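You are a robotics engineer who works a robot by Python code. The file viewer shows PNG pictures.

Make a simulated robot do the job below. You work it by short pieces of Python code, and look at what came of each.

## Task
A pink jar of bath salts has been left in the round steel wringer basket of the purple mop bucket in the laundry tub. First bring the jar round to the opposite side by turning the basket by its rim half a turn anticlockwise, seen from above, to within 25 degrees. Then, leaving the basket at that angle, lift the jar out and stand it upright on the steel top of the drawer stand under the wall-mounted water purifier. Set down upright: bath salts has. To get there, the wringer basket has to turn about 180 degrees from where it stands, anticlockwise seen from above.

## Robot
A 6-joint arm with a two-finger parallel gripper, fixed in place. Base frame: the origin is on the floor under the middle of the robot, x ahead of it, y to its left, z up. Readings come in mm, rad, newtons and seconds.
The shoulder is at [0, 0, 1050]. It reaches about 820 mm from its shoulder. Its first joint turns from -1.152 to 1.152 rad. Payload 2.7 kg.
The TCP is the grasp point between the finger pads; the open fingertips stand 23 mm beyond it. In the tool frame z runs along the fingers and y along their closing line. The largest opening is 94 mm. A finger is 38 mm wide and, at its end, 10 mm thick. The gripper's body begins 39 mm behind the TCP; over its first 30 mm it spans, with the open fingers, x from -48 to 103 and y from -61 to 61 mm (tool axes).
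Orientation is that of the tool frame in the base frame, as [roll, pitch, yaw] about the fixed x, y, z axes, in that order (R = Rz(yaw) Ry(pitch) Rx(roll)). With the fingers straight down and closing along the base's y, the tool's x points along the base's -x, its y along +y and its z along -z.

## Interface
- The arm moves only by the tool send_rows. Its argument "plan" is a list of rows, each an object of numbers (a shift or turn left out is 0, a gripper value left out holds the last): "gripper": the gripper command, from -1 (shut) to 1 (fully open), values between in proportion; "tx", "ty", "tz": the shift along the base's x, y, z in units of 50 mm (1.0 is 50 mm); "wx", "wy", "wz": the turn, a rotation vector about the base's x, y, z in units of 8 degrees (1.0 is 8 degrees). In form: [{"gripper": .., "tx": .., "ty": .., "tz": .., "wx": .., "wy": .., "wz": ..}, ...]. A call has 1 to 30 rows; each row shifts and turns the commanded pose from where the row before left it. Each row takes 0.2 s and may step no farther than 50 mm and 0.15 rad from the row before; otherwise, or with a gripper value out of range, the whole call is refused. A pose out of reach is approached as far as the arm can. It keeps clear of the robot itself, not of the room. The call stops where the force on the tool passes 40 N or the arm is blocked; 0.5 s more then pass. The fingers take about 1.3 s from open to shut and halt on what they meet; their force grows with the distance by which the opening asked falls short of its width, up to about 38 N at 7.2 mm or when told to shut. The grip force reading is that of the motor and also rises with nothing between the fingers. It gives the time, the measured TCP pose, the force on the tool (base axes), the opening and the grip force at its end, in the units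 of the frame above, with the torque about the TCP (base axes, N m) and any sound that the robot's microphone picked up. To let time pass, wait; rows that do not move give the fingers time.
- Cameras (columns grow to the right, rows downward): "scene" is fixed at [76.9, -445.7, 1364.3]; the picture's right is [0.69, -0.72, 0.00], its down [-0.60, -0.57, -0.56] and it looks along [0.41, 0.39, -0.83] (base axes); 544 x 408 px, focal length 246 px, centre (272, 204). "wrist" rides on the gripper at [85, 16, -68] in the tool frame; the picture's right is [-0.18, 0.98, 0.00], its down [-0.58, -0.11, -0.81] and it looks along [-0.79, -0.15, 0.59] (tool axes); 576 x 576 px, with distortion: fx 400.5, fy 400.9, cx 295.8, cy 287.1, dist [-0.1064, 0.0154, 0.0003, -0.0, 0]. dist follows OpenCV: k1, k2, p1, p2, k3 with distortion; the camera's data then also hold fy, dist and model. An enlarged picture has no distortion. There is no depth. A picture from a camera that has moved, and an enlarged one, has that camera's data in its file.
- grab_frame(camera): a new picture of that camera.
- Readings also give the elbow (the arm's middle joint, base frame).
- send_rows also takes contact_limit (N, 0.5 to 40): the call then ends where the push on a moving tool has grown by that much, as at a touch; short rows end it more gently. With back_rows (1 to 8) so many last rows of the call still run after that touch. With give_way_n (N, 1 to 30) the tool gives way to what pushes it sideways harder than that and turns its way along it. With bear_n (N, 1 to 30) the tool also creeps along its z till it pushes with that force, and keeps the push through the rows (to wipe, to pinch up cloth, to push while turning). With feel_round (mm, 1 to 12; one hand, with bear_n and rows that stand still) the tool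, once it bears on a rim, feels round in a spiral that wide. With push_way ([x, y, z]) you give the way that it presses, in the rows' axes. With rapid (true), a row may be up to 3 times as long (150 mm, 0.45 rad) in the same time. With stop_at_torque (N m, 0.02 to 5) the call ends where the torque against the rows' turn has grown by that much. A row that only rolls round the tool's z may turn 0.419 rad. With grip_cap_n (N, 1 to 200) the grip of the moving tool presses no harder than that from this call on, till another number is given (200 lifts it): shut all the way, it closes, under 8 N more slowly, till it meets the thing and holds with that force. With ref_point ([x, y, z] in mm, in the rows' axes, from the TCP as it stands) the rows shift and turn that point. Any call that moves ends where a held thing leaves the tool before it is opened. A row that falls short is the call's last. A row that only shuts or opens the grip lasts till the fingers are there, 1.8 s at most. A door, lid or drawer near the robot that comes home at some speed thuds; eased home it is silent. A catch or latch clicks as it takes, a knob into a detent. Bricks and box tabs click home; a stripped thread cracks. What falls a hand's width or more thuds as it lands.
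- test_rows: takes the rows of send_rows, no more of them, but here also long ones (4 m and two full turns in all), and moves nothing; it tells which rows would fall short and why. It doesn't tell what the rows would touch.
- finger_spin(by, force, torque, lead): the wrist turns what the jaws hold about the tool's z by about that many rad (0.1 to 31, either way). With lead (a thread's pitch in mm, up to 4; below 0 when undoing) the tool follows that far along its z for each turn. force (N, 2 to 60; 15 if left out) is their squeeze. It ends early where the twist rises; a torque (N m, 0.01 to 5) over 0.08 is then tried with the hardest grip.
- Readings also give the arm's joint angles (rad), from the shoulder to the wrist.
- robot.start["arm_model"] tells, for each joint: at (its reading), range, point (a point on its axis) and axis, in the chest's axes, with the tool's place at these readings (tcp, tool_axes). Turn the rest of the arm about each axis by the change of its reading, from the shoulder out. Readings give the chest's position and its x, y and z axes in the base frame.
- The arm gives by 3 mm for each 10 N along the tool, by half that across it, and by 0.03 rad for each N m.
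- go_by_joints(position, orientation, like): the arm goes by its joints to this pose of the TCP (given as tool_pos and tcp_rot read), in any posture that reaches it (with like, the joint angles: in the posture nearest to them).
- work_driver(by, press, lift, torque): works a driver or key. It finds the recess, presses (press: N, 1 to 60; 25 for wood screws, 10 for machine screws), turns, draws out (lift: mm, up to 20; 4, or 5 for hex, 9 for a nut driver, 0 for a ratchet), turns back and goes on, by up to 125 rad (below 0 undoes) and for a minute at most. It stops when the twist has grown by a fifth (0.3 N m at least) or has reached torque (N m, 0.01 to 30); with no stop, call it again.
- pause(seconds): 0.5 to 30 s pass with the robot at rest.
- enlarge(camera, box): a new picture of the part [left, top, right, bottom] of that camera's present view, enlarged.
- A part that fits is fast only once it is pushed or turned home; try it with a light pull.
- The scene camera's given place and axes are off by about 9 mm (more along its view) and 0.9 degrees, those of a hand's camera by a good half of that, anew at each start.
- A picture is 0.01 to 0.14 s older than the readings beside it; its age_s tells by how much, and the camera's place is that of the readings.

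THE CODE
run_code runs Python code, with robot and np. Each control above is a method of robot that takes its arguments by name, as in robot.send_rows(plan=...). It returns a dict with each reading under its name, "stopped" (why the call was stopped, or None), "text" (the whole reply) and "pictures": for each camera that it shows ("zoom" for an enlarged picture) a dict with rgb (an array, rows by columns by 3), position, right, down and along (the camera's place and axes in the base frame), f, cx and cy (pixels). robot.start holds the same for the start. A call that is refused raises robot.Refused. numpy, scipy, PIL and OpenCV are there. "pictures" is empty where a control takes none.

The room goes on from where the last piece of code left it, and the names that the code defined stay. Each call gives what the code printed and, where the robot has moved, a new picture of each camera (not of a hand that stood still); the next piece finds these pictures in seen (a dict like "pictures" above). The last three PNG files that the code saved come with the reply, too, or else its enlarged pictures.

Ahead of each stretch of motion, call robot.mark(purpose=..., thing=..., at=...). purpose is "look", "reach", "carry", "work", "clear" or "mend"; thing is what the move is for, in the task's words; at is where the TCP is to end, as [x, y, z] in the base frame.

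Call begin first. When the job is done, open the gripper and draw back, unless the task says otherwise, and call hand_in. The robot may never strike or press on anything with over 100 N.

Request:
begin()

```text
The code runs in /workdir/runs/start0.
clock: 0.0
tool_pos: [345.3, -113.7, 935.1]
tcp_rot: [-3.141, 0.0, 3.141]
force: [-0.1, -0.2, 0.6]
ft_torque: [0.02, -0.02, 0.01]
width: 94.2
finger_force: 0.1
joint angles: [0.185, 0.36, 0.0, 2.108, -0.002, 0.674, -0.183]
elbow: [135.4, -26.2, 1337.8]
chest position: [-0.5, 0.6, 1050.7]
chest axes: [[1.0, 0.0, 0.0], [0.0, 1.0, 0.0], [0.0, 0.0, 1.0]]
at 0 s; pictures: scene, wrist
```

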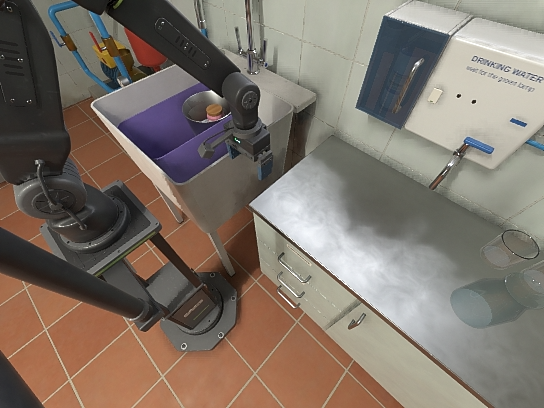

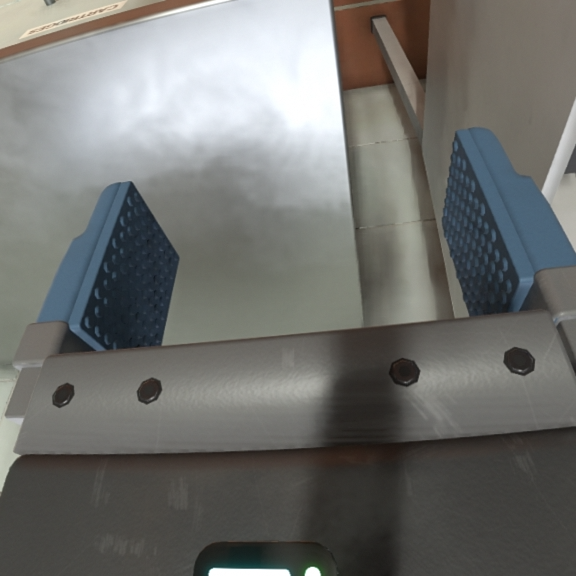

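```python
import json
from PIL import Image
s=robot.start
for k,v in s.items():
    if k!='pictures': print(k,v)
for c,p in s['pictures'].items():
    print(c,{k:v for k,v in p.items() if k!='rgb'})
z=robot.enlarge(camera='scene',box=[160,70,260,145])
print({k:v for k,v in z['pictures']['zoom'].items() if k!='rgb'}, z['pictures']['zoom']['rgb'].shape)
z2=robot.enlarge(camera='scene',box=[80,20,330,240])
```

```text
stopped None
text clock: 0.0
tool_pos: [345.3, -113.7, 935.1]
tcp_rot: [-3.141, 0.0, 3.141]
force: [-0.1, -0.2, 0.6]
ft_torque: [0.02, -0.02, 0.01]
width: 94.2
finger_force: 0.1
joint angles: [0.185, 0.36, 0.0, 2.108, -0.002, 0.674, -0.183]
elbow: [135.4, -26.2, 1337.8]
chest position: [-0.5, 0.6, 1050.7]
chest axes: [[1.0, 0.0, 0.0], [0.0, 1.0, 0.0], [0.0, 0.0, 1.0]]
clock 0.0
tool_pos [345.3, -113.7, 935.1]
tcp_rot [-3.141, 0.0, 3.141]
force [-0.1, -0.2, 0.6]
ft_torque [0.02, -0.02, 0.01]
width 94.2
finger_force 0.1
joint angles [0.185, 0.36, 0.0, 2.108, -0.002, 0.674, -0.183]
elbow [135.4, -26.2, 1337.8]
chest position [-0.5, 0.6, 1050.7]
chest axes [[1.0, 0.0, 0.0], [0.0, 1.0, 0.0], [0.0, 0.0, 1.0]]
arm_model {'at': [0.185, 0.35954, 0.0, 2.10871, -0.00175, 0.67282, -0.18326], 'range': [[-1.11701, 1.11701], [-1.46608, 2.05949], [0.0, 0.0], [0.03491, 2.56563], [-2.86234, 2.86234], [-2.00713, 2.00713], [-3.00197, 3.00197]], 'point': [[0.0, 0.0, -117.0], [0.0, 0.0, 0.0], [33.2, -6.2, 89.9], [136.6, -25.6, 289.6], [221.1, -41.4, 227.2], [345.6, -114.1, 57.1], [345.6, -114.2, -7.9]], 'axis': [[0.0, 0.0, -1.0], [0.1839, 0.9829, 0.0], [0.0, 0.0, 0.0], [0.1839, 0.9829, 0.0], [0.6129, -0.1147, -0.7818], [0.1827, 0.9832, -0.001], [0.0003, -0.0011, -1.0]], 'slides': [False, False, False, False, False, False, False], 'tcp': [345.6, -114.3, -114.9], 'tool_axes': [[-1.0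, 0.0004, -0.0003], [0.0004, 1.0, -0.0011], [0.0003, -0.0011, -1.0]]}
scene {'position': array([  76.9, -445.7, 1364.3]), 'right': array([ 0.6906, -0.7233,  0.    ]), 'down': array([-0.5969, -0.5699, -0.5648]), 'along': array([ 0.4085,  0.39  , -0.8252]), 'f': 245.5, 'cx': 272.0, 'cy': 204.0, 'age_s': 0.02}
wrist {'position': array([ 260.2,  -97.5, 1002.5]), 'right': array([ 1.859e-01,  9.825e-01, -8.000e-04]), 'down': array([ 0.5803, -0.1092,  0.8071]), 'along': array([ 0.7929, -0.1505, -0.5905]), 'f': 400.5, 'cx': 295.8, 'cy': 287.1, 'fy': 400.9, 'dist': array([-0.1064,  0.0154,  0.0003, -0.    ,  0.    ]), 'model': 'radial', 'age_s': 0.052}
{'position': array([  76.9, -445.7, 1364.3]), 'right': array([ 0.6906, -0.7233,  0.    ]), 'down': array([-0.5969, -0.5699, -0.5648]), 'along': array([ 0.4085,  0.39  , -0.8252]), 'f': 1335.3, 'cx': 609.3, 'cy': 729.0, 'age_s': 0.02} (408, 544, 3)
at 0 s; pictures: 002_zoom.png, 003_zoom.png
```

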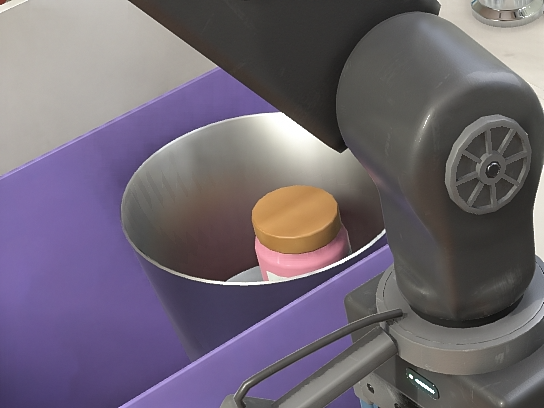

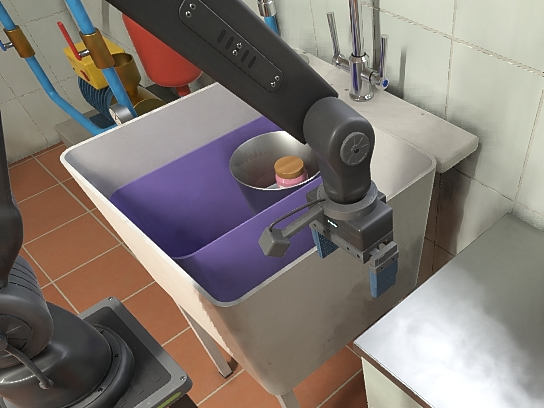

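```python
import cv2
def mosaic(cam,box,nx,ny,name):
    l,t,r,b=box
    w=(r-l)/nx;h=(b-t)/ny
    rows=[]
    for j in range(ny):
        row=[]
        for i in range(nx):
            z=robot.enlarge(camera=cam,box=[l+i*w,t+j*h,l+(i+1)*w,t+(j+1)*h])['pictures']['zoom']
            if i==0 and j==0: first=dict(z)
            row.append(z['rgb'])
        rows.append(np.hstack(row))
    im=np.vstack(rows); first['rgb']=im
    Image.fromarray(im).save(name)
    return first
M0=mosaic('scene',[0,0,544,408],3,3,'m0.png')
M1=mosaic('scene',[80,40,320,220],3,3,'m1.png')
print({k:v for k,v in M0.items() if k!='rgb'})
print({k:v for k,v in M1.items() if k!='rgb'})
```

```text
{'position': array([  76.9, -445.7, 1364.3]), 'right': array([ 0.6906, -0.7233,  0.    ]), 'down': array([-0.5969, -0.5699, -0.5648]), 'along': array([ 0.4085,  0.39  , -0.8252]), 'f': 736.4, 'cx': 816.0, 'cy': 612.0, 'age_s': 0.02}
{'position': array([  76.9, -445.7, 1364.3]), 'right': array([ 0.6906, -0.7233,  0.    ]), 'down': array([-0.5969, -0.5699, -0.5648]), 'along': array([ 0.4085,  0.39  , -0.8252]), 'f': 1669.1, 'cx': 1305.6, 'cy': 1115.2, 'age_s': 0.02}
at 0 s; pictures: m0.png, m1.png
```

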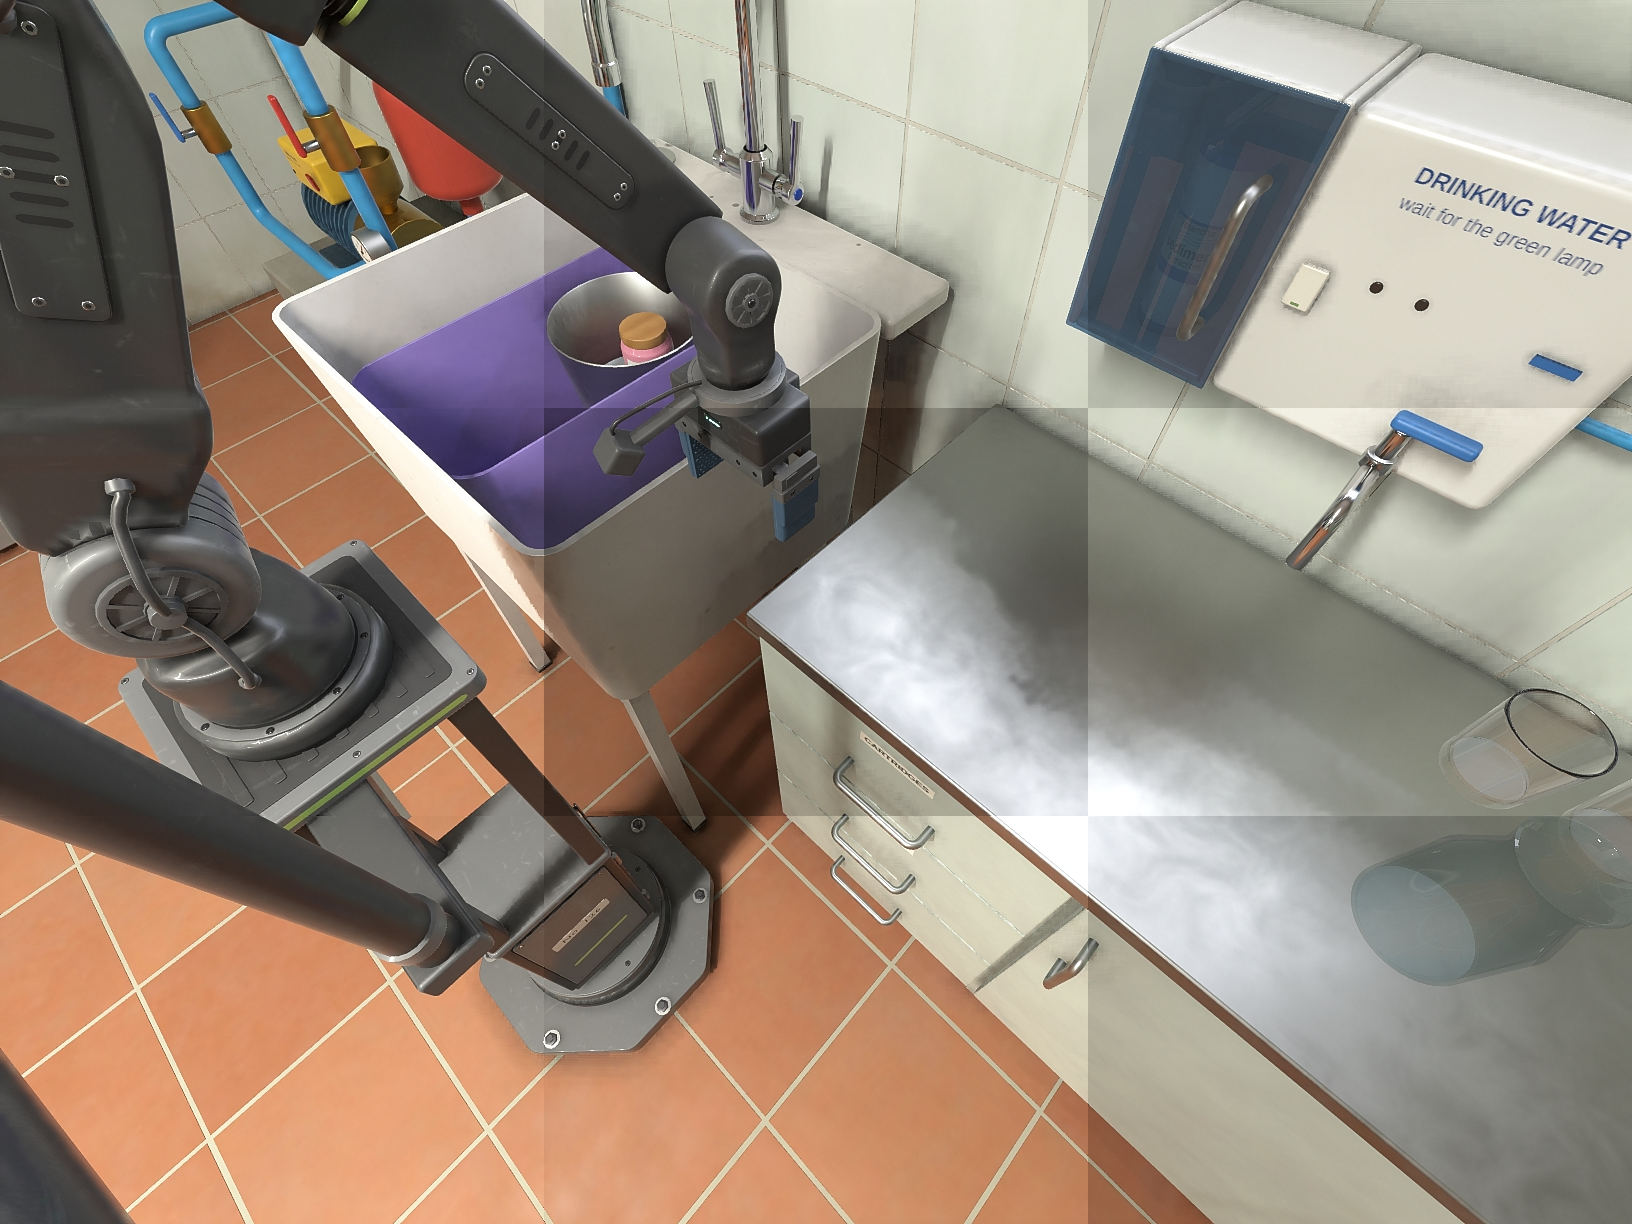

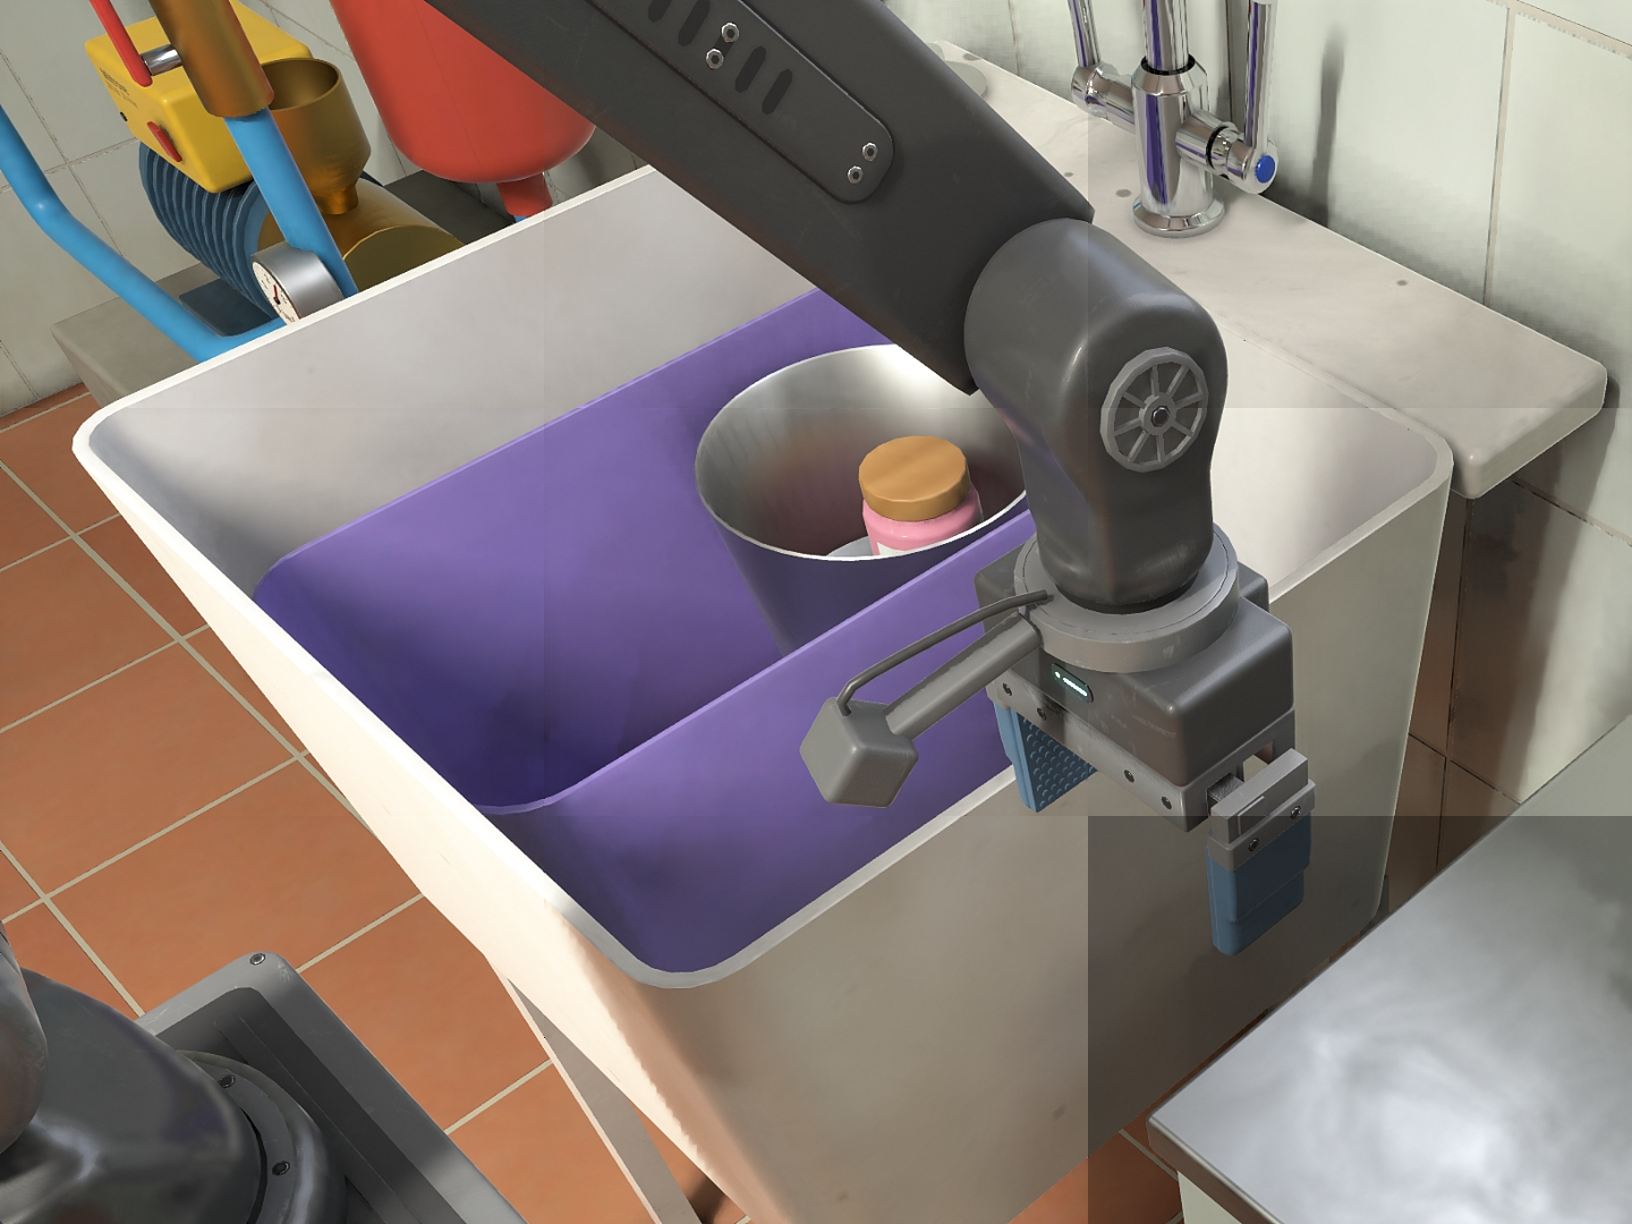

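```python
from scipy.spatial.transform import Rotation as Rot
from scipy.optimize import least_squares
np.set_printoptions(precision=3,suppress=True,linewidth=150)
def Kd(p):
    K=np.array([[p['f'],0,p['cx']],[0,p.get('fy',p['f']),p['cy']],[0,0,1.]])
    d=np.array(p['dist'],float) if p.get('dist') is not None else np.zeros(5)
    return K,d
def ray(p,u,v):
    K,d=Kd(p)
    x,y=cv2.undistortPointsIter(np.array([[[u,v]]],float),K,d,None,None,(3,50,1e-9))[0,0]
    r=np.array(p['right'])*x+np.array(p['down'])*y+np.array(p['along'])
    return np.array(p['position'],float),r/np.linalg.norm(r)
def onz(p,u,v,z):
    o,r=ray(p,u,v); return o+r*(z-o[2])/r[2]
def onax(p,u,v,ax,val):
    o,r=ray(p,u,v); return o+r*(val-o[ax])/r[ax]
def proj(p,X):
    X=np.atleast_2d(np.array(X,float))-p['position']
    C=np.stack([X@p['right'],X@p['down'],X@p['along']],1)
    K,d=Kd(p)
    return cv2.projectPoints(C,np.zeros(3),np.zeros(3),K,d)[0][:,0]
def tri(*rs):
    A=np.zeros((3,3));b=np.zeros(3)
    for o,r in rs:
        P=np.eye(3)-np.outer(r,r);A+=P;b+=P@o
    X=np.linalg.solve(A,b)
    return X,[np.linalg.norm(np.cross(X-o,r)) for o,r in rs]
W0=s['pictures']['wrist'];S0=s['pictures']['scene']
for z in [650,700,725,750,775,800]:
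    print(z,'scene stand: corner',onz(M0,748,612,z),'back',onz(M0,998,404,z),'front',onz(M0,1480,1215,z))
    print('   wrist left edge',onz(W0,332,10,z),onz(W0,361,320,z),'front',onz(W0,10,59,z),onz(W0,210,3,z))
print('legs',onz(M0,697,830,0),onz(M0,542,672,0),onz(W0,378,22,0))
for z in [750,800,850,875,900]:
    print(z,'tub',onz(M1,680,985,z),onz(M1,1450,465,z),onz(M1,75,440,z),'wrist',onz(W0,545,190,z),onz(W0,574,105,z))
Image.fromarray(W0['rgb']).resize((1152,1152),Image.LANCZOS).save('w0.png')
```

```text
650 scene stand: corner [375.3   -50.298 650.   ] back [879.307 -46.299 650.   ] front [ 377.796 -850.005  650.   ]
   wrist left edge [375.702 -90.595 650.   ] [845.975 -96.816 650.   ] front [ 351.172 -372.283  650.   ] [ 352.081 -183.371  650.   ]
700 scene stand: corner [354.413 -77.976 700.   ] back [823.14  -74.257 700.   ] front [ 356.734 -821.704  700.   ]
   wrist left edge [359.318 -91.575 700.   ] [762.886 -96.913 700.   ] front [ 338.268 -333.307  700.   ] [ 339.048 -171.19   700.   ]
725 scene stand: corner [343.969 -91.815 725.   ] back [795.056 -88.236 725.   ] front [ 346.202 -807.554  725.   ]
   wrist left edge [351.127 -92.064 725.   ] [721.342 -96.962 725.   ] front [ 331.816 -313.819  725.   ] [ 332.532 -165.1    725.   ]
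750 scene stand: corner [ 333.525 -105.654  750.   ] back [ 766.973 -102.214  750.   ] front [ 335.671 -793.403  750.   ]
   wrist left edge [342.935 -92.554 750.   ] [679.797 -97.01  750.   ] front [ 325.364 -294.33   750.   ] [ 326.016 -159.01   750.   ]
775 scene stand: corner [ 323.081 -119.492  775.   ] back [ 738.889 -116.193  775.   ] front [ 325.14  -779.253  775.   ]
   wrist left edge [334.744 -93.044 775.   ] [638.253 -97.059 775.   ] front [ 318.912 -274.842  775.   ] [ 319.499 -152.92   775.   ]
800 scene stand: corner [ 312.638 -133.331  800.   ] back [ 710.805 -130.172  800.   ] front [ 314.609 -765.102  800.   ]
   wrist left edge [326.552 -93.534 800.   ] [596.709 -97.107 800.   ] front [ 312.46  -255.354  800.   ] [ 312.983 -146.83   800.   ]
legs [242.142  19.202   0.   ] [238.05  513.755   0.   ] [631.837  22.938   0.   ]
750 tub [231.207 109.159 750.   ] [788.228 112.008 750.   ] [221.843 742.108 750.   ] wrist [503.185  67.329 750.   ] [425.581  66.539 750.   ]
800 tub [218.647  63.998 800.   ] [730.331  66.615 800.   ] [210.046 645.428 800.   ] wrist [455.069  34.689 800.   ] [392.832  34.056 800.   ]
850 tub [206.088  18.836 850.   ] [672.433  21.221 850.   ] [198.248 548.748 850.   ] wrist [406.953   2.05  850.   ] [360.083   1.573 850.   ]
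875 tub [199.808  -3.745 875.   ] [643.485  -1.476 875.   ] [192.35  500.408 875.   ] wrist [382.895 -14.27  875.   ] [343.709 -14.668 875.   ]
900 tub [193.528 -26.326 900.   ] [614.536 -24.173 900.   ] [186.451 452.068 900.   ] wrist [358.837 -30.589 900.   ] [327.335 -30.91  900.   ]
at 0 s; pictures: w0.png
```

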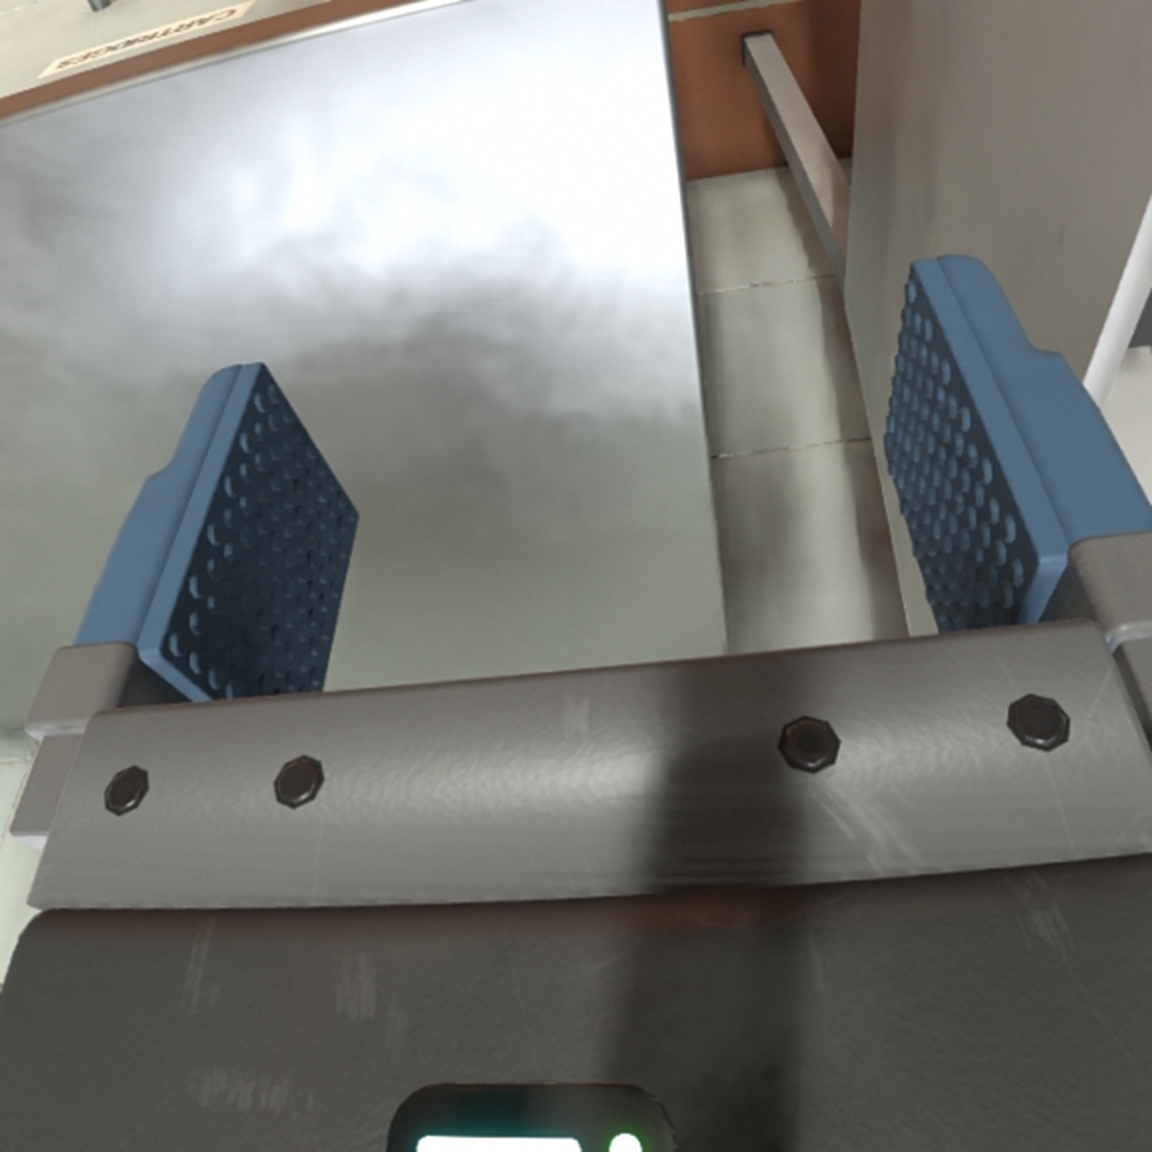

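```python
rim_px=[(895,345),(850,347),(800,360),(750,386),(715,420),(697,460),(703,497),(730,529),(780,552),(840,559),(900,555),(960,538),(1010,508)]
def fitc(P):
    P=np.array(P)[:,:2]
    r=least_squares(lambda c:np.linalg.norm(P-c[:2],axis=1)-c[2],[*P.mean(0),80]);return r.x,np.abs(r.fun).max()
for z in [700,725,750,775,800,825,850]:
    print(z,fitc([onz(M1,u,v,z) for u,v in rim_px]),'lid',fitc([onz(M1,u,v,z) for u,v in [(859,475),(875,449),(915,436),(955,445),(967,465),(950,490),(910,503),(872,495)]]), 'bucket',onz(M1,700,715,z)[:2],onz(M1,600,400,z)[:2],onz(M1,260,600,z)[:2])
print('tap base',onz(M1,1178,215,860))
for y in [200,230,265,300,330]:
    print('spout',onax(M0,609,83,1,y))
M2=mosaic('scene',[170,0,290,90],2,2,'m2.png')
```

```text
700 (array([599.399, 447.543, 118.77 ]), np.float64(2.107668849793953)) lid (array([599.573, 409.615,  35.702]), np.float64(0.6994913061117956)) bucket [366.828 314.234] [501.007 625.006] [240.327 594.355]
725 (array([579.736, 413.927, 114.3  ]), np.float64(2.028349684954179)) lid (array([579.903, 377.427,  34.359]), np.float64(0.6731669313274793)) bucket [355.917 285.635] [485.047 584.712] [234.177 555.214]
750 (array([560.072, 380.311, 109.831]), np.float64(1.949030520464433)) lid (array([560.233, 345.238,  33.015]), np.float64(0.6468425557508724)) bucket [345.006 257.036] [469.086 544.417] [228.026 516.073]
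775 (array([540.409, 346.695, 105.361]), np.float64(1.8697113556935534)) lid (array([540.563, 313.049,  31.671]), np.float64(0.6205181806201026)) bucket [334.095 228.437] [453.125 504.123] [221.876 476.932]
800 (array([520.745, 313.079, 100.891]), np.float64(1.7903921901874327)) lid (array([520.893, 280.861,  30.328]), np.float64(0.5941938053732834)) bucket [323.184 199.838] [437.165 463.828] [215.726 437.791]
825 (array([501.082, 279.463,  96.421]), np.float64(1.7110730258984574)) lid (array([501.223, 248.672,  28.984]), np.float64(0.5678694300559037)) bucket [312.273 171.239] [421.204 423.534] [209.575 398.65 ]
850 (array([481.418, 245.847,  91.952]), np.float64(1.6317538616794849)) lid (array([481.553, 216.484,  27.641]), np.float64(0.541545054850058)) bucket [301.362 142.64 ] [405.243 383.239] [203.425 359.509]
tap base [733.335 283.416 860.   ]
spout [ 491.068  200.    1094.18 ]
spout [ 510.31  230.   1081.63]
spout [ 532.76   265.    1066.988]
spout [ 555.21   300.    1052.346]
spout [ 574.453  330.    1039.796]
at 0 s; pictures: m2.png
```

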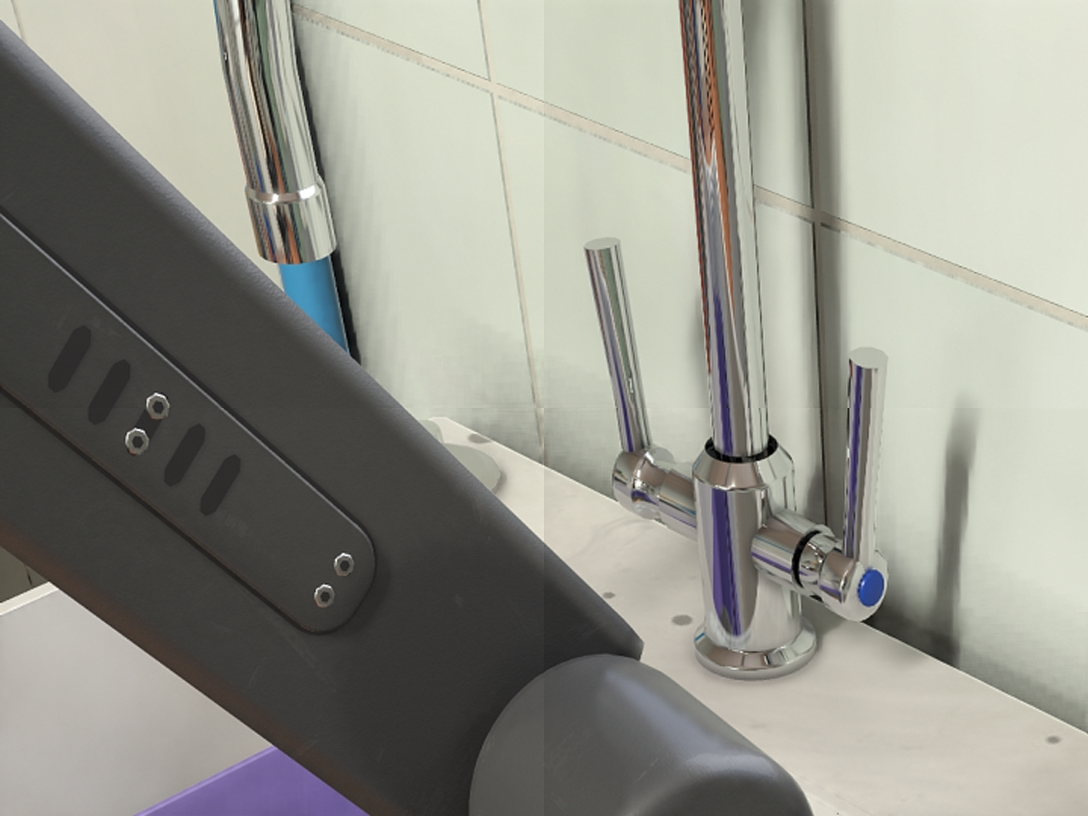

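```python
Z1=robot.enlarge(camera='scene',box=[180,0,270,67.5])['pictures']['zoom']
Image.fromarray(Z1['rgb']).resize((1632,1224),Image.BICUBIC).save('z1.png')
g=Z1['rgb'].astype(int)
for row in [20,60,90]:
    print(row,'spout',[(u,int(g[row,u].mean())) for u in range(78,146)])
    print(row,'riser',[(u,int(g[row,u].mean())) for u in range(388,445)])
```

```text
20 spout [(78, 200), (79, 200), (80, 200), (81, 201), (82, 206), (83, 204), (84, 161), (85, 114), (86, 100), (87, 91), (88, 124), (89, 153), (90, 150), (91, 136), (92, 128), (93, 112), (94, 111), (95, 112), (96, 135), (97, 201), (98, 224), (99, 223), (100, 158), (101, 60), (102, 44), (103, 54), (104, 125), (105, 135), (106, 85), (107, 107), (108, 101), (109, 99), (110, 101), (111, 33), (112, 116), (113, 117), (114, 114), (115, 116), (116, 101), (117, 102), (118, 150), (119, 178), (120, 180), (121, 112), (122, 121), (123, 197), (124, 200), (125, 147), (126, 169), (127, 190), (128, 197), (129, 195), (130, 197), (131, 189), (132, 130), (133, 185), (134, 172), (135, 73), (136, 87), (137, 126), (138, 131), (139, 138), (140, 139), (141, 142), (142, 149), (143, 159), (144, 164), (145, 166)]
20 riser [(388, 212), (389, 211), (390, 212), (391, 213), (392, 218), (393, 174), (394, 84), (395, 106), (396, 74), (397, 95), (398, 97), (399, 52), (400, 102), (401, 118), (402, 48), (403, 89), (404, 108), (405, 178), (406, 175), (407, 174), (408, 111), (409, 200), (410, 49), (411, 132), (412, 100), (413, 82), (414, 70), (415, 104), (416, 116), (417, 112), (418, 109), (419, 110), (420, 104), (421, 125), (422, 137), (423, 189), (424, 153), (425, 187), (426, 198), (427, 196), (428, 194), (429, 192), (430, 191), (431, 190), (432, 190), (433, 191), (434, 173), (435, 131), (436, 122), (437, 124), (438, 127), (439, 128), (440, 127), (441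, 130), (442, 132), (443, 136), (444, 138)]
60 spout [(78, 198), (79, 196), (80, 198), (81, 197), (82, 197), (83, 198), (84, 198), (85, 198), (86, 197), (87, 197), (88, 199), (89, 203), (90, 183), (91, 127), (92, 98), (93, 71), (94, 100), (95, 143), (96, 150), (97, 136), (98, 117), (99, 106), (100, 91), (101, 114), (102, 151), (103, 186), (104, 192), (105, 186), (106, 197), (107, 214), (108, 102), (109, 39), (110, 106), (111, 114), (112, 95), (113, 124), (114, 123), (115, 114), (116, 25), (117, 26), (118, 90), (119, 119), (120, 110), (121, 96), (122, 150), (123, 173), (124, 162), (125, 181), (126, 141), (127, 119), (128, 171), (129, 197), (130, 194), (131, 181), (132, 181), (133, 183), (134, 195), (135, 194), (136, 201), (137, 139), (138, 140), (139, 193), (140, 137), (141, 44), (142, 51), (143, 53), (144, 69), (145, 126)]
60 riser [(388, 213), (389, 213), (390, 213), (391, 213), (392, 212), (393, 213), (394, 214), (395, 221), (396, 185), (397, 77), (398, 106), (399, 74), (400, 87), (401, 70), (402, 82), (403, 102), (404, 92), (405, 62), (406, 74), (407, 107), (408, 129), (409, 130), (410, 135), (411, 65), (412, 110), (413, 37), (414, 128), (415, 121), (416, 106), (417, 81), (418, 90), (419, 112), (420, 111), (421, 117), (422, 116), (423, 104), (424, 98), (425, 166), (426, 198), (427, 194), (428, 180), (429, 193), (430, 194), (431, 194), (432, 190), (433, 190), (434, 188), (435, 193), (436, 190), (437, 113), (438, 136), (439, 151), (440, 152), (441, 155), (442, 153), (443, 154), (444, 158)]
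90 spout [(78, 196), (79, 196), (80, 196), (81, 194), (82, 196), (83, 195), (84, 194), (85, 195), (86, 196), (87, 194), (88, 195), (89, 195), (90, 195), (91, 196), (92, 197), (93, 196), (94, 195), (95, 199), (96, 195), (97, 155), (98, 116), (99, 84), (100, 87), (101, 119), (102, 122), (103, 101), (104, 124), (105, 125), (106, 89), (107, 98), (108, 128), (109, 168), (110, 182), (111, 178), (112, 170), (113, 197), (114, 137), (115, 25), (116, 71), (117, 120), (118, 82), (119, 86), (120, 110), (121, 116), (122, 52), (123, 46), (124, 84), (125, 119), (126, 109), (127, 98), (128, 133), (129, 157), (130, 103), (131, 144), (132, 178), (133, 161), (134, 170), (135, 194), (136, 193), (137, 197), (138, 199), (139, 181), (140, 135), (141, 144), (142, 181), (143, 147), (144, 142), (145, 192)]
90 riser [(388, 214), (389, 213), (390, 214), (391, 214), (392, 214), (393, 214), (394, 214), (395, 214), (396, 213), (397, 217), (398, 217), (399, 97), (400, 69), (401, 93), (402, 41), (403, 94), (404, 137), (405, 146), (406, 151), (407, 68), (408, 43), (409, 126), (410, 126), (411, 122), (412, 159), (413, 52), (414, 134), (415, 157), (416, 123), (417, 117), (418, 116), (419, 106), (420, 64), (421, 83), (422, 110), (423, 120), (424, 108), (425, 101), (426, 100), (427, 169), (428, 199), (429, 199), (430, 169), (431, 151), (432, 190), (433, 195), (434, 190), (435, 189), (436, 188), (437, 193), (438, 188), (439, 127), (440, 155), (441, 166), (442, 162), (443, 163), (444, 164)]
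at 0 s; pictures: z1.png
```

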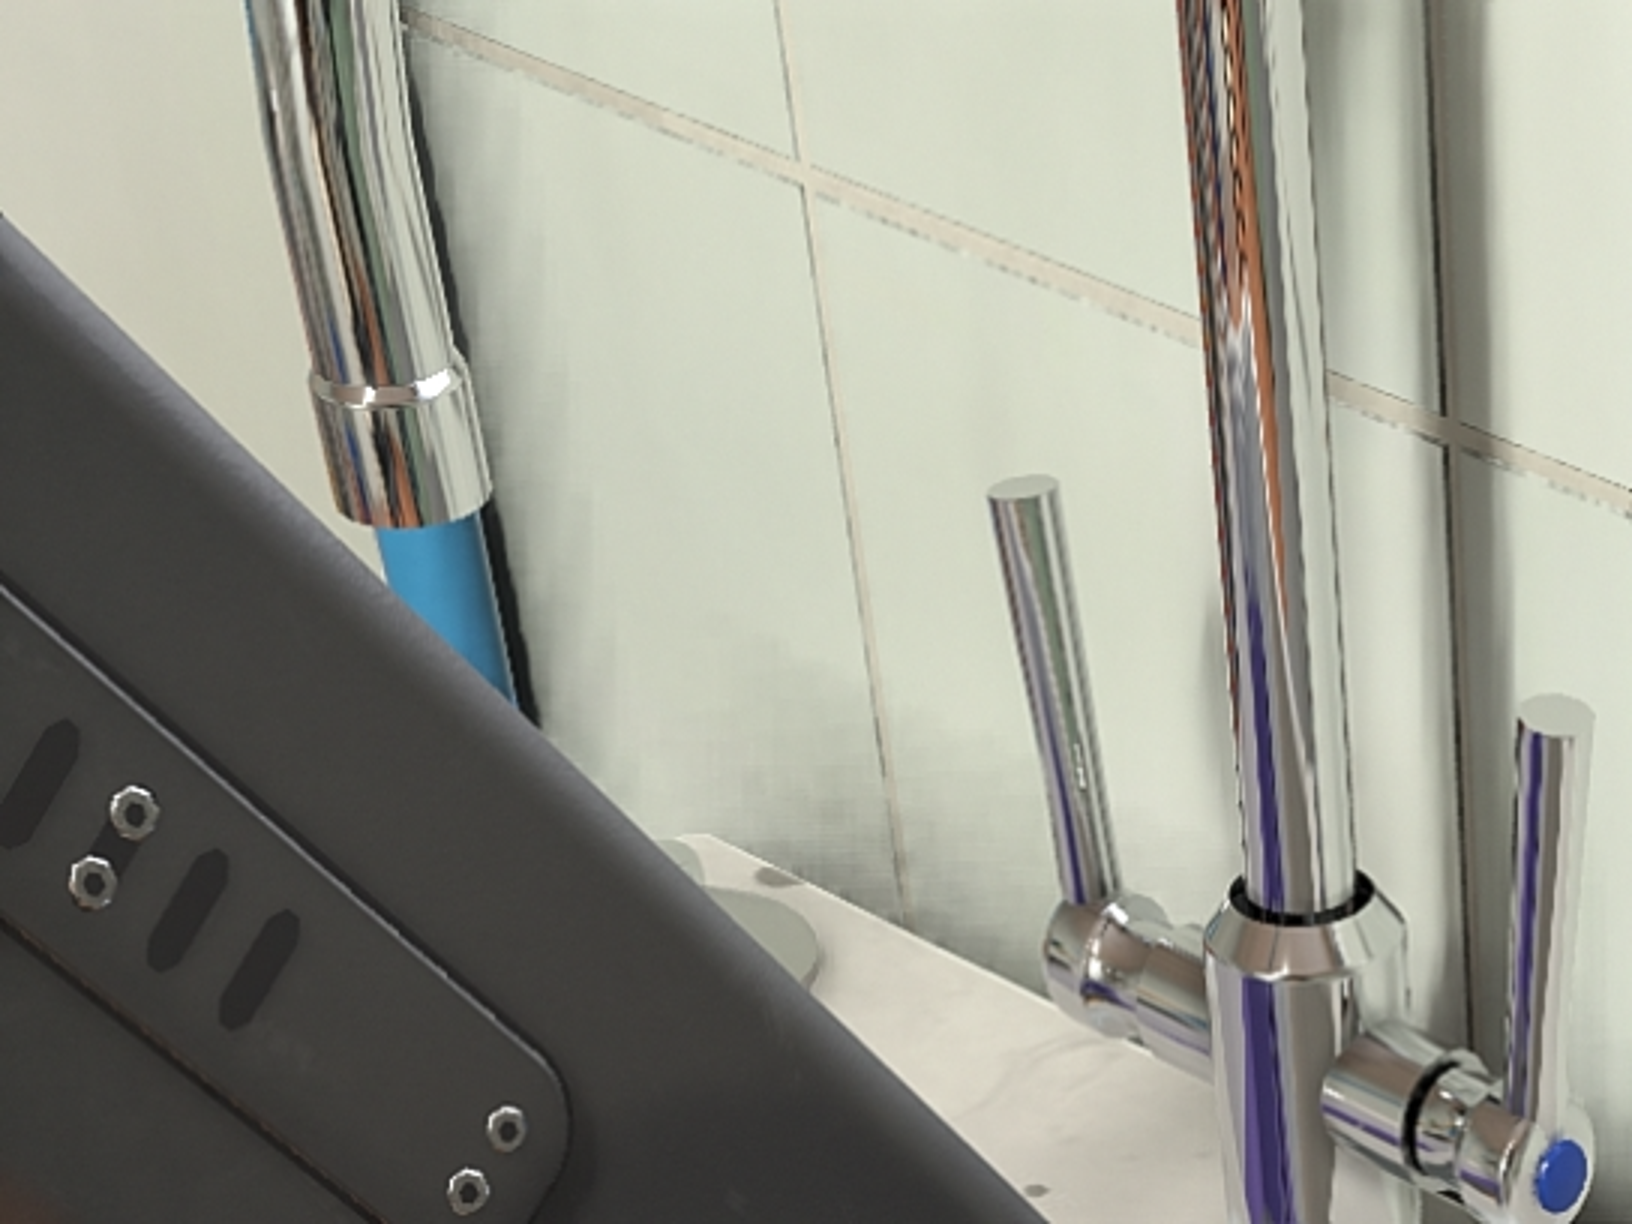

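```python
def az(p,u,v):
    o,r=ray(p,u,v);return np.arctan2(r[1],r[0])
dr=np.linalg.norm(np.array([733,283])-S0['position'][:2])
for row,a,b,c,d in [(60,90.5,140,396.3,437.2),(90,96.7,146,398.5,439.2)]:
    ws=az(Z1,a,row)-az(Z1,b,row); wr=az(Z1,c,row)-az(Z1,d,row)
    ds=dr*wr/ws
    o,r=ray(Z1,138,167)
    print('dia',wr*dr,'spout',o+r*ds/np.linalg.norm(r[:2]))
AM=s['arm_model'];CH=np.array([0,0,1050.])
def fk(q):
    R=np.eye(3);t=np.zeros(3);pts=[];Ts=[]
    for i in range(7):
        a=np.array(AM['axis'][i],float);p=np.array(AM['point'][i],float)
        pts.append(R@p+t+CH)
        if np.linalg.norm(a)>0:
            Ri=Rot.from_rotvec(a/np.linalg.norm(a)*(q[i]-AM['at'][i])).as_matrix()
            t=R@(p-Ri@p)+t;R=R@Ri
        Ts.append((R.copy(),t.copy()))
    return R@np.array(AM['tcp'])+t+CH,R@np.array(AM['tool_axes']).T,np.array(pts),Ts
def ik(P,R,q0):
    idx=[0,1,3,4,5,6]
    def f(x):
        q=np.zeros(7);q[idx]=x;p,r,_,_=fk(q)
        return np.r_[p-P,200*Rot.from_matrix(r@R.T).as_rotvec()]
    r=least_squares(f,np.array(q0)[idx]);q=np.zeros(7);q[idx]=r.x;return q
def Rdown(camdeg):
    a=np.radians(camdeg);x=np.array([np.cos(a),np.sin(a),0]);z=np.array([0,0,-1.]);return np.stack([x,np.cross(z,x),z],1)
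q=np.array(s['joint angles'])
C=np.array([501,279.]);Rb=96
for th in range(90,286,15):
    P=np.r_[C+Rb*np.array([np.cos(np.radians(th)),np.sin(np.radians(th))]),825]
    q=ik(P,Rdown(th+90),q);pts=fk(q)[2];print(th,q,pts[3],pts[4],pts[5])
# overlay of arm model on the scene picture
im=M0['rgb'].copy();p,R,pts,_=fk(np.array(s['joint angles']))
for X in list(pts)+[p+R@np.array(v) for v in [(19,47,23),(19,-47,23),(19,-57,23),(-19,-57,23),(85,16,-68)]]:
    u,v=proj(M0,X)[0];cv2.circle(im,(int(u),int(v)),4,(255,255,0),-1)
Image.fromarray(im[:700,200:1100]).resize((1350,1050)).save('o.png')
```

```text
dia 22.073868191875427 spout [ 537.256  272.862 1063.955]
dia 22.271573472353374 spout [ 536.864  272.25  1064.211]
90 [-0.72   1.342  0.     0.627 -0.     1.172  0.72 ] [ 239.071  209.74  1095.137] [ 318.243  279.23  1081.479] [501.022 375.015 997.   ]
105 [-0.743  1.225  0.     0.867 -0.     1.049  0.482] [ 228.683  210.178 1131.927] [ 304.408  279.808 1105.448] [476.178 371.753 997.   ]
120 [-0.758  1.131  0.     1.063 -0.     0.948  0.235] [ 218.951  207.334 1160.707] [ 291.305  275.881 1123.965] [453.025 362.172 997.   ]
135 [-0.763  1.052  0.     1.23  -0.     0.86  -0.022] [ 210.933  201.632 1184.293] [ 280.36   268.03  1138.961] [433.141 346.925 997.   ]
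150 [-0.756  0.985  0.     1.371 -0.     0.785 -0.291] [ 205.419  193.537 1203.394] [ 272.644  256.906 1150.965] [417.881 327.051 997.   ]
165 [-0.735  0.932  0.     1.486 -0.     0.723 -0.573] [ 202.952  183.588 1218.194] [ 268.919  243.291 1160.163] [408.286 303.906 997.   ]
180 [-0.702  0.893  0.     1.572 -0.     0.677 -0.868] [ 203.78   172.388 1228.716] [ 269.574  228.077 1166.639] [405.008 279.065 997.   ]
195 [-0.658  0.869  0.     1.624 -0.     0.649 -1.174] [ 207.808  160.61  1234.941] [ 274.574  212.241 1170.442] [408.272 254.222 997.   ]
210 [-0.607  0.862  0.     1.64  -0.     0.64  -1.487] [ 214.62   149.023 1236.852] [ 283.46   196.85  1171.604] [417.854 231.071 997.   ]
225 [-0.555  0.871  0.     1.619 -0.     0.651 -1.801] [ 223.578  138.482 1234.441] [ 295.445  183.023 1170.137] [433.103 211.187 997.   ]
240 [-0.507  0.897  0.     1.563 -0.     0.682 -2.111] [ 233.96   129.856 1227.717] [ 309.558  171.842 1166.027] [452.978 195.927 997.   ]
255 [-0.468  0.937  0.     1.475 -0.     0.73  -2.412] [ 245.047  123.879 1216.7  ] [ 324.77   164.208 1159.239] [476.125 186.331 997.   ]
270 [-0.442  0.992  0.     1.356 -0.     0.793 -2.7  ] [ 256.146  121.032 1201.405] [ 340.044  160.701 1149.721] [500.967 183.052 997.   ]
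285 [-0.428  1.06   0.     1.212 -0.     0.87  -2.976] [ 266.56   121.481 1181.799] [ 354.355  161.519 1137.384] [525.811 186.314 997.   ]
at 0 s; pictures: o.png
```

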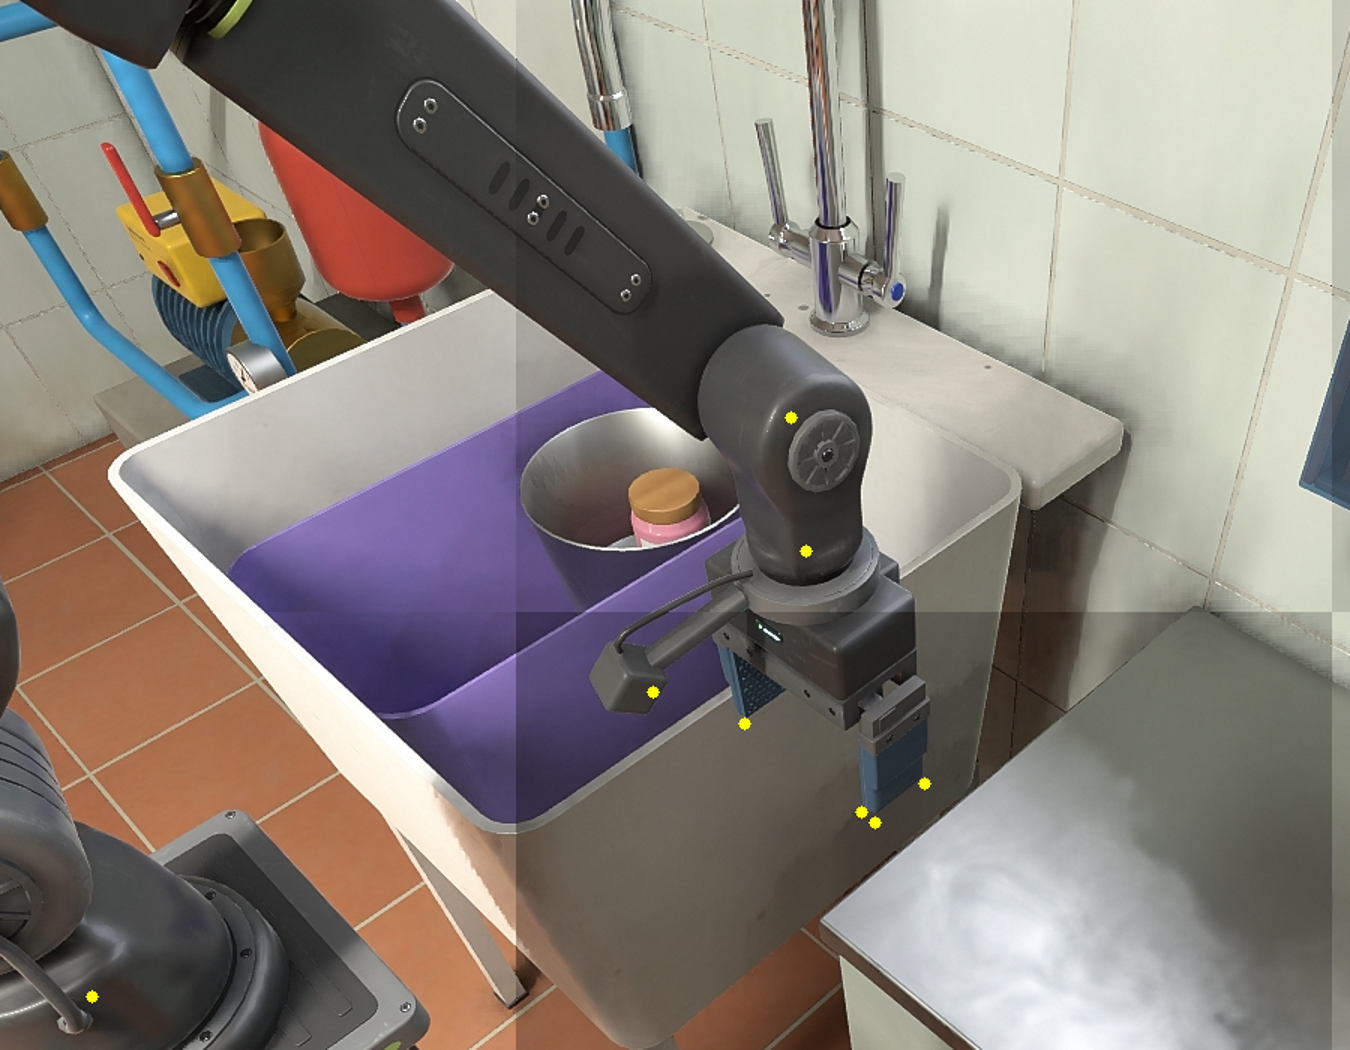

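```python
from scipy.interpolate import CubicSpline, PchipInterpolator
last=dict(s)
def cur(): return np.array(last['tool_pos'],float),Rot.from_euler('xyz',last['tcp_rot']).as_matrix()
def g_of(w): return float(np.clip(w/47.-1,-1,1))
def rows_from(Ps,Rs,Gs=None):
    out=[]
    for i in range(1,len(Ps)):
        d=(np.array(Ps[i])-np.array(Ps[i-1]))/50;w=np.degrees(Rot.from_matrix(Rs[i]@Rs[i-1].T).as_rotvec())/8
        r=dict(tx=float(d[0]),ty=float(d[1]),tz=float(d[2]),wx=float(w[0]),wy=float(w[1]),wz=float(w[2]))
        if Gs is not None and Gs[i] is not None: r['gripper']=float(Gs[i])
        out.append(r)
    return out
def ease(n,a=0.25):
    t=(np.arange(n)+.5)/n;v=np.minimum(1,np.minimum(t,1-t)/a);return np.r_[0,np.cumsum(v)]/v.sum()
def path(wps,R1,n,start=None):
    P0,R0=start or cur()
    W=np.array([P0]+list(wps),float);d=np.r_[0,np.cumsum(np.linalg.norm(np.diff(W,axis=0),axis=1))];d/=d[-1]
    cs=CubicSpline(d,W,bc_type='natural');u=ease(n)
    rv=Rot.from_matrix(R1@R0.T).as_rotvec()
    return [cs(x) for x in u],[Rot.from_rotvec(rv*x).as_matrix()@R0 for x in u]
def send(rows,**k):
    global last
    last=robot.send_rows(plan=rows,**k);print(last['text']);print('stopped:',last['stopped']);return last
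Ps,Rs=path([(350,120,948),(400,315,945)],Rdown(180),14)
rows=rows_from(Ps,Rs)
print(robot.test_rows(plan=rows)['text'])
robot.mark(purpose='reach',thing='rim of the wringer basket',at=[400,315,945])
r=send(rows)
W1=r['pictures'].get('wrist');print(r['pictures'].keys())
```

```text
every row is in reach
clock: 3.2
tool_pos: [399.4, 315.3, 946.2]
tcp_rot: [-3.141, 0.0, 3.141]
force: [-0.2, -0.5, -0.3]
ft_torque: [0.0, -0.02, 0.01]
width: 94.2
finger_force: 0.0
joint angles: [-0.763, 0.702, 0.0, 1.471, -0.002, 0.97, 0.764]
elbow: [165.7, 158.1, 1276.3]
joints allow a turn about the tool's z of: [2.094, -3.665]
chest position: [-0.5, 0.6, 1050.7]
chest axes: [[1.0, 0.0, 0.0], [0.0, 1.0, 0.0], [0.0, 0.0, 1.0]]
stopped: None
dict_keys([])
at 3 s; pictures: scene, wrist
```

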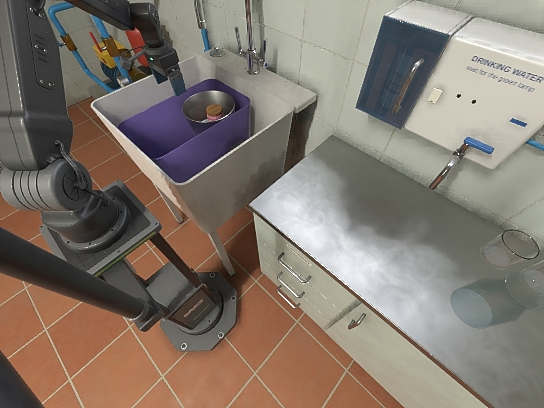

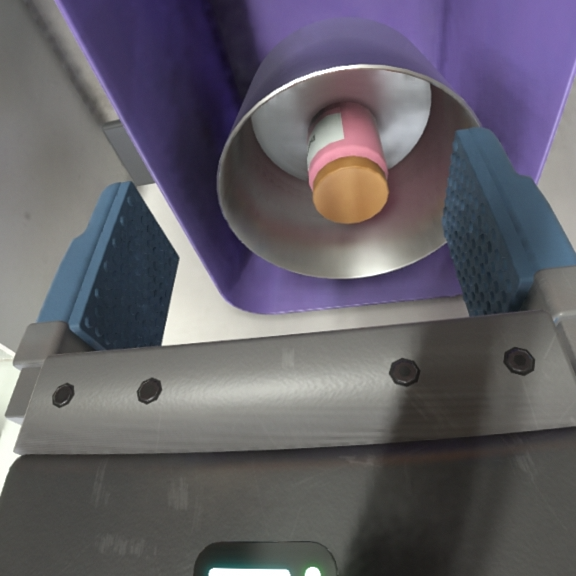

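```python
W1=seen['wrist'];S1=seen['scene'];P1=cur()
ZS1=robot.enlarge(camera='scene',box=[165,72,255,139.5])['pictures']['zoom']
ZW1=robot.enlarge(camera='wrist',box=[195,10,505,320])['pictures']['zoom']
Image.fromarray(ZS1['rgb']).resize((1632,1224),Image.BICUBIC).save('zs1.png')
Image.fromarray(ZW1['rgb']).resize((1152,1152),Image.BICUBIC).save('zw1.png')
print({k:v for k,v in ZW1.items() if k!='rgb'},ZW1['rgb'].shape)
print({k:v for k,v in W1.items() if k!='rgb'})
M3=mosaic('scene',[90,0,330,180],3,3,'m3.png')
```

```text
{'position': array([ 315.6,  332.3, 1014.6]), 'right': array([0.185, 0.983, 0.   ]), 'down': array([ 0.581, -0.109,  0.806]), 'along': array([ 0.792, -0.149, -0.592]), 'f': 686.8, 'cx': 184.1, 'cy': 517.9, 'age_s': 0.029} (576, 576, 3)
{'position': array([ 315.6,  332.3, 1014.6]), 'right': array([0.185, 0.983, 0.   ]), 'down': array([ 0.581, -0.109,  0.806]), 'along': array([ 0.792, -0.149, -0.592]), 'f': 400.5, 'cx': 295.8, 'cy': 287.1, 'fy': 400.9, 'dist': array([-0.106,  0.015,  0.   , -0.   ,  0.   ]), 'model': 'radial', 'age_s': 0.029}
at 3 s; pictures: zs1.png, zw1.png, m3.png
```

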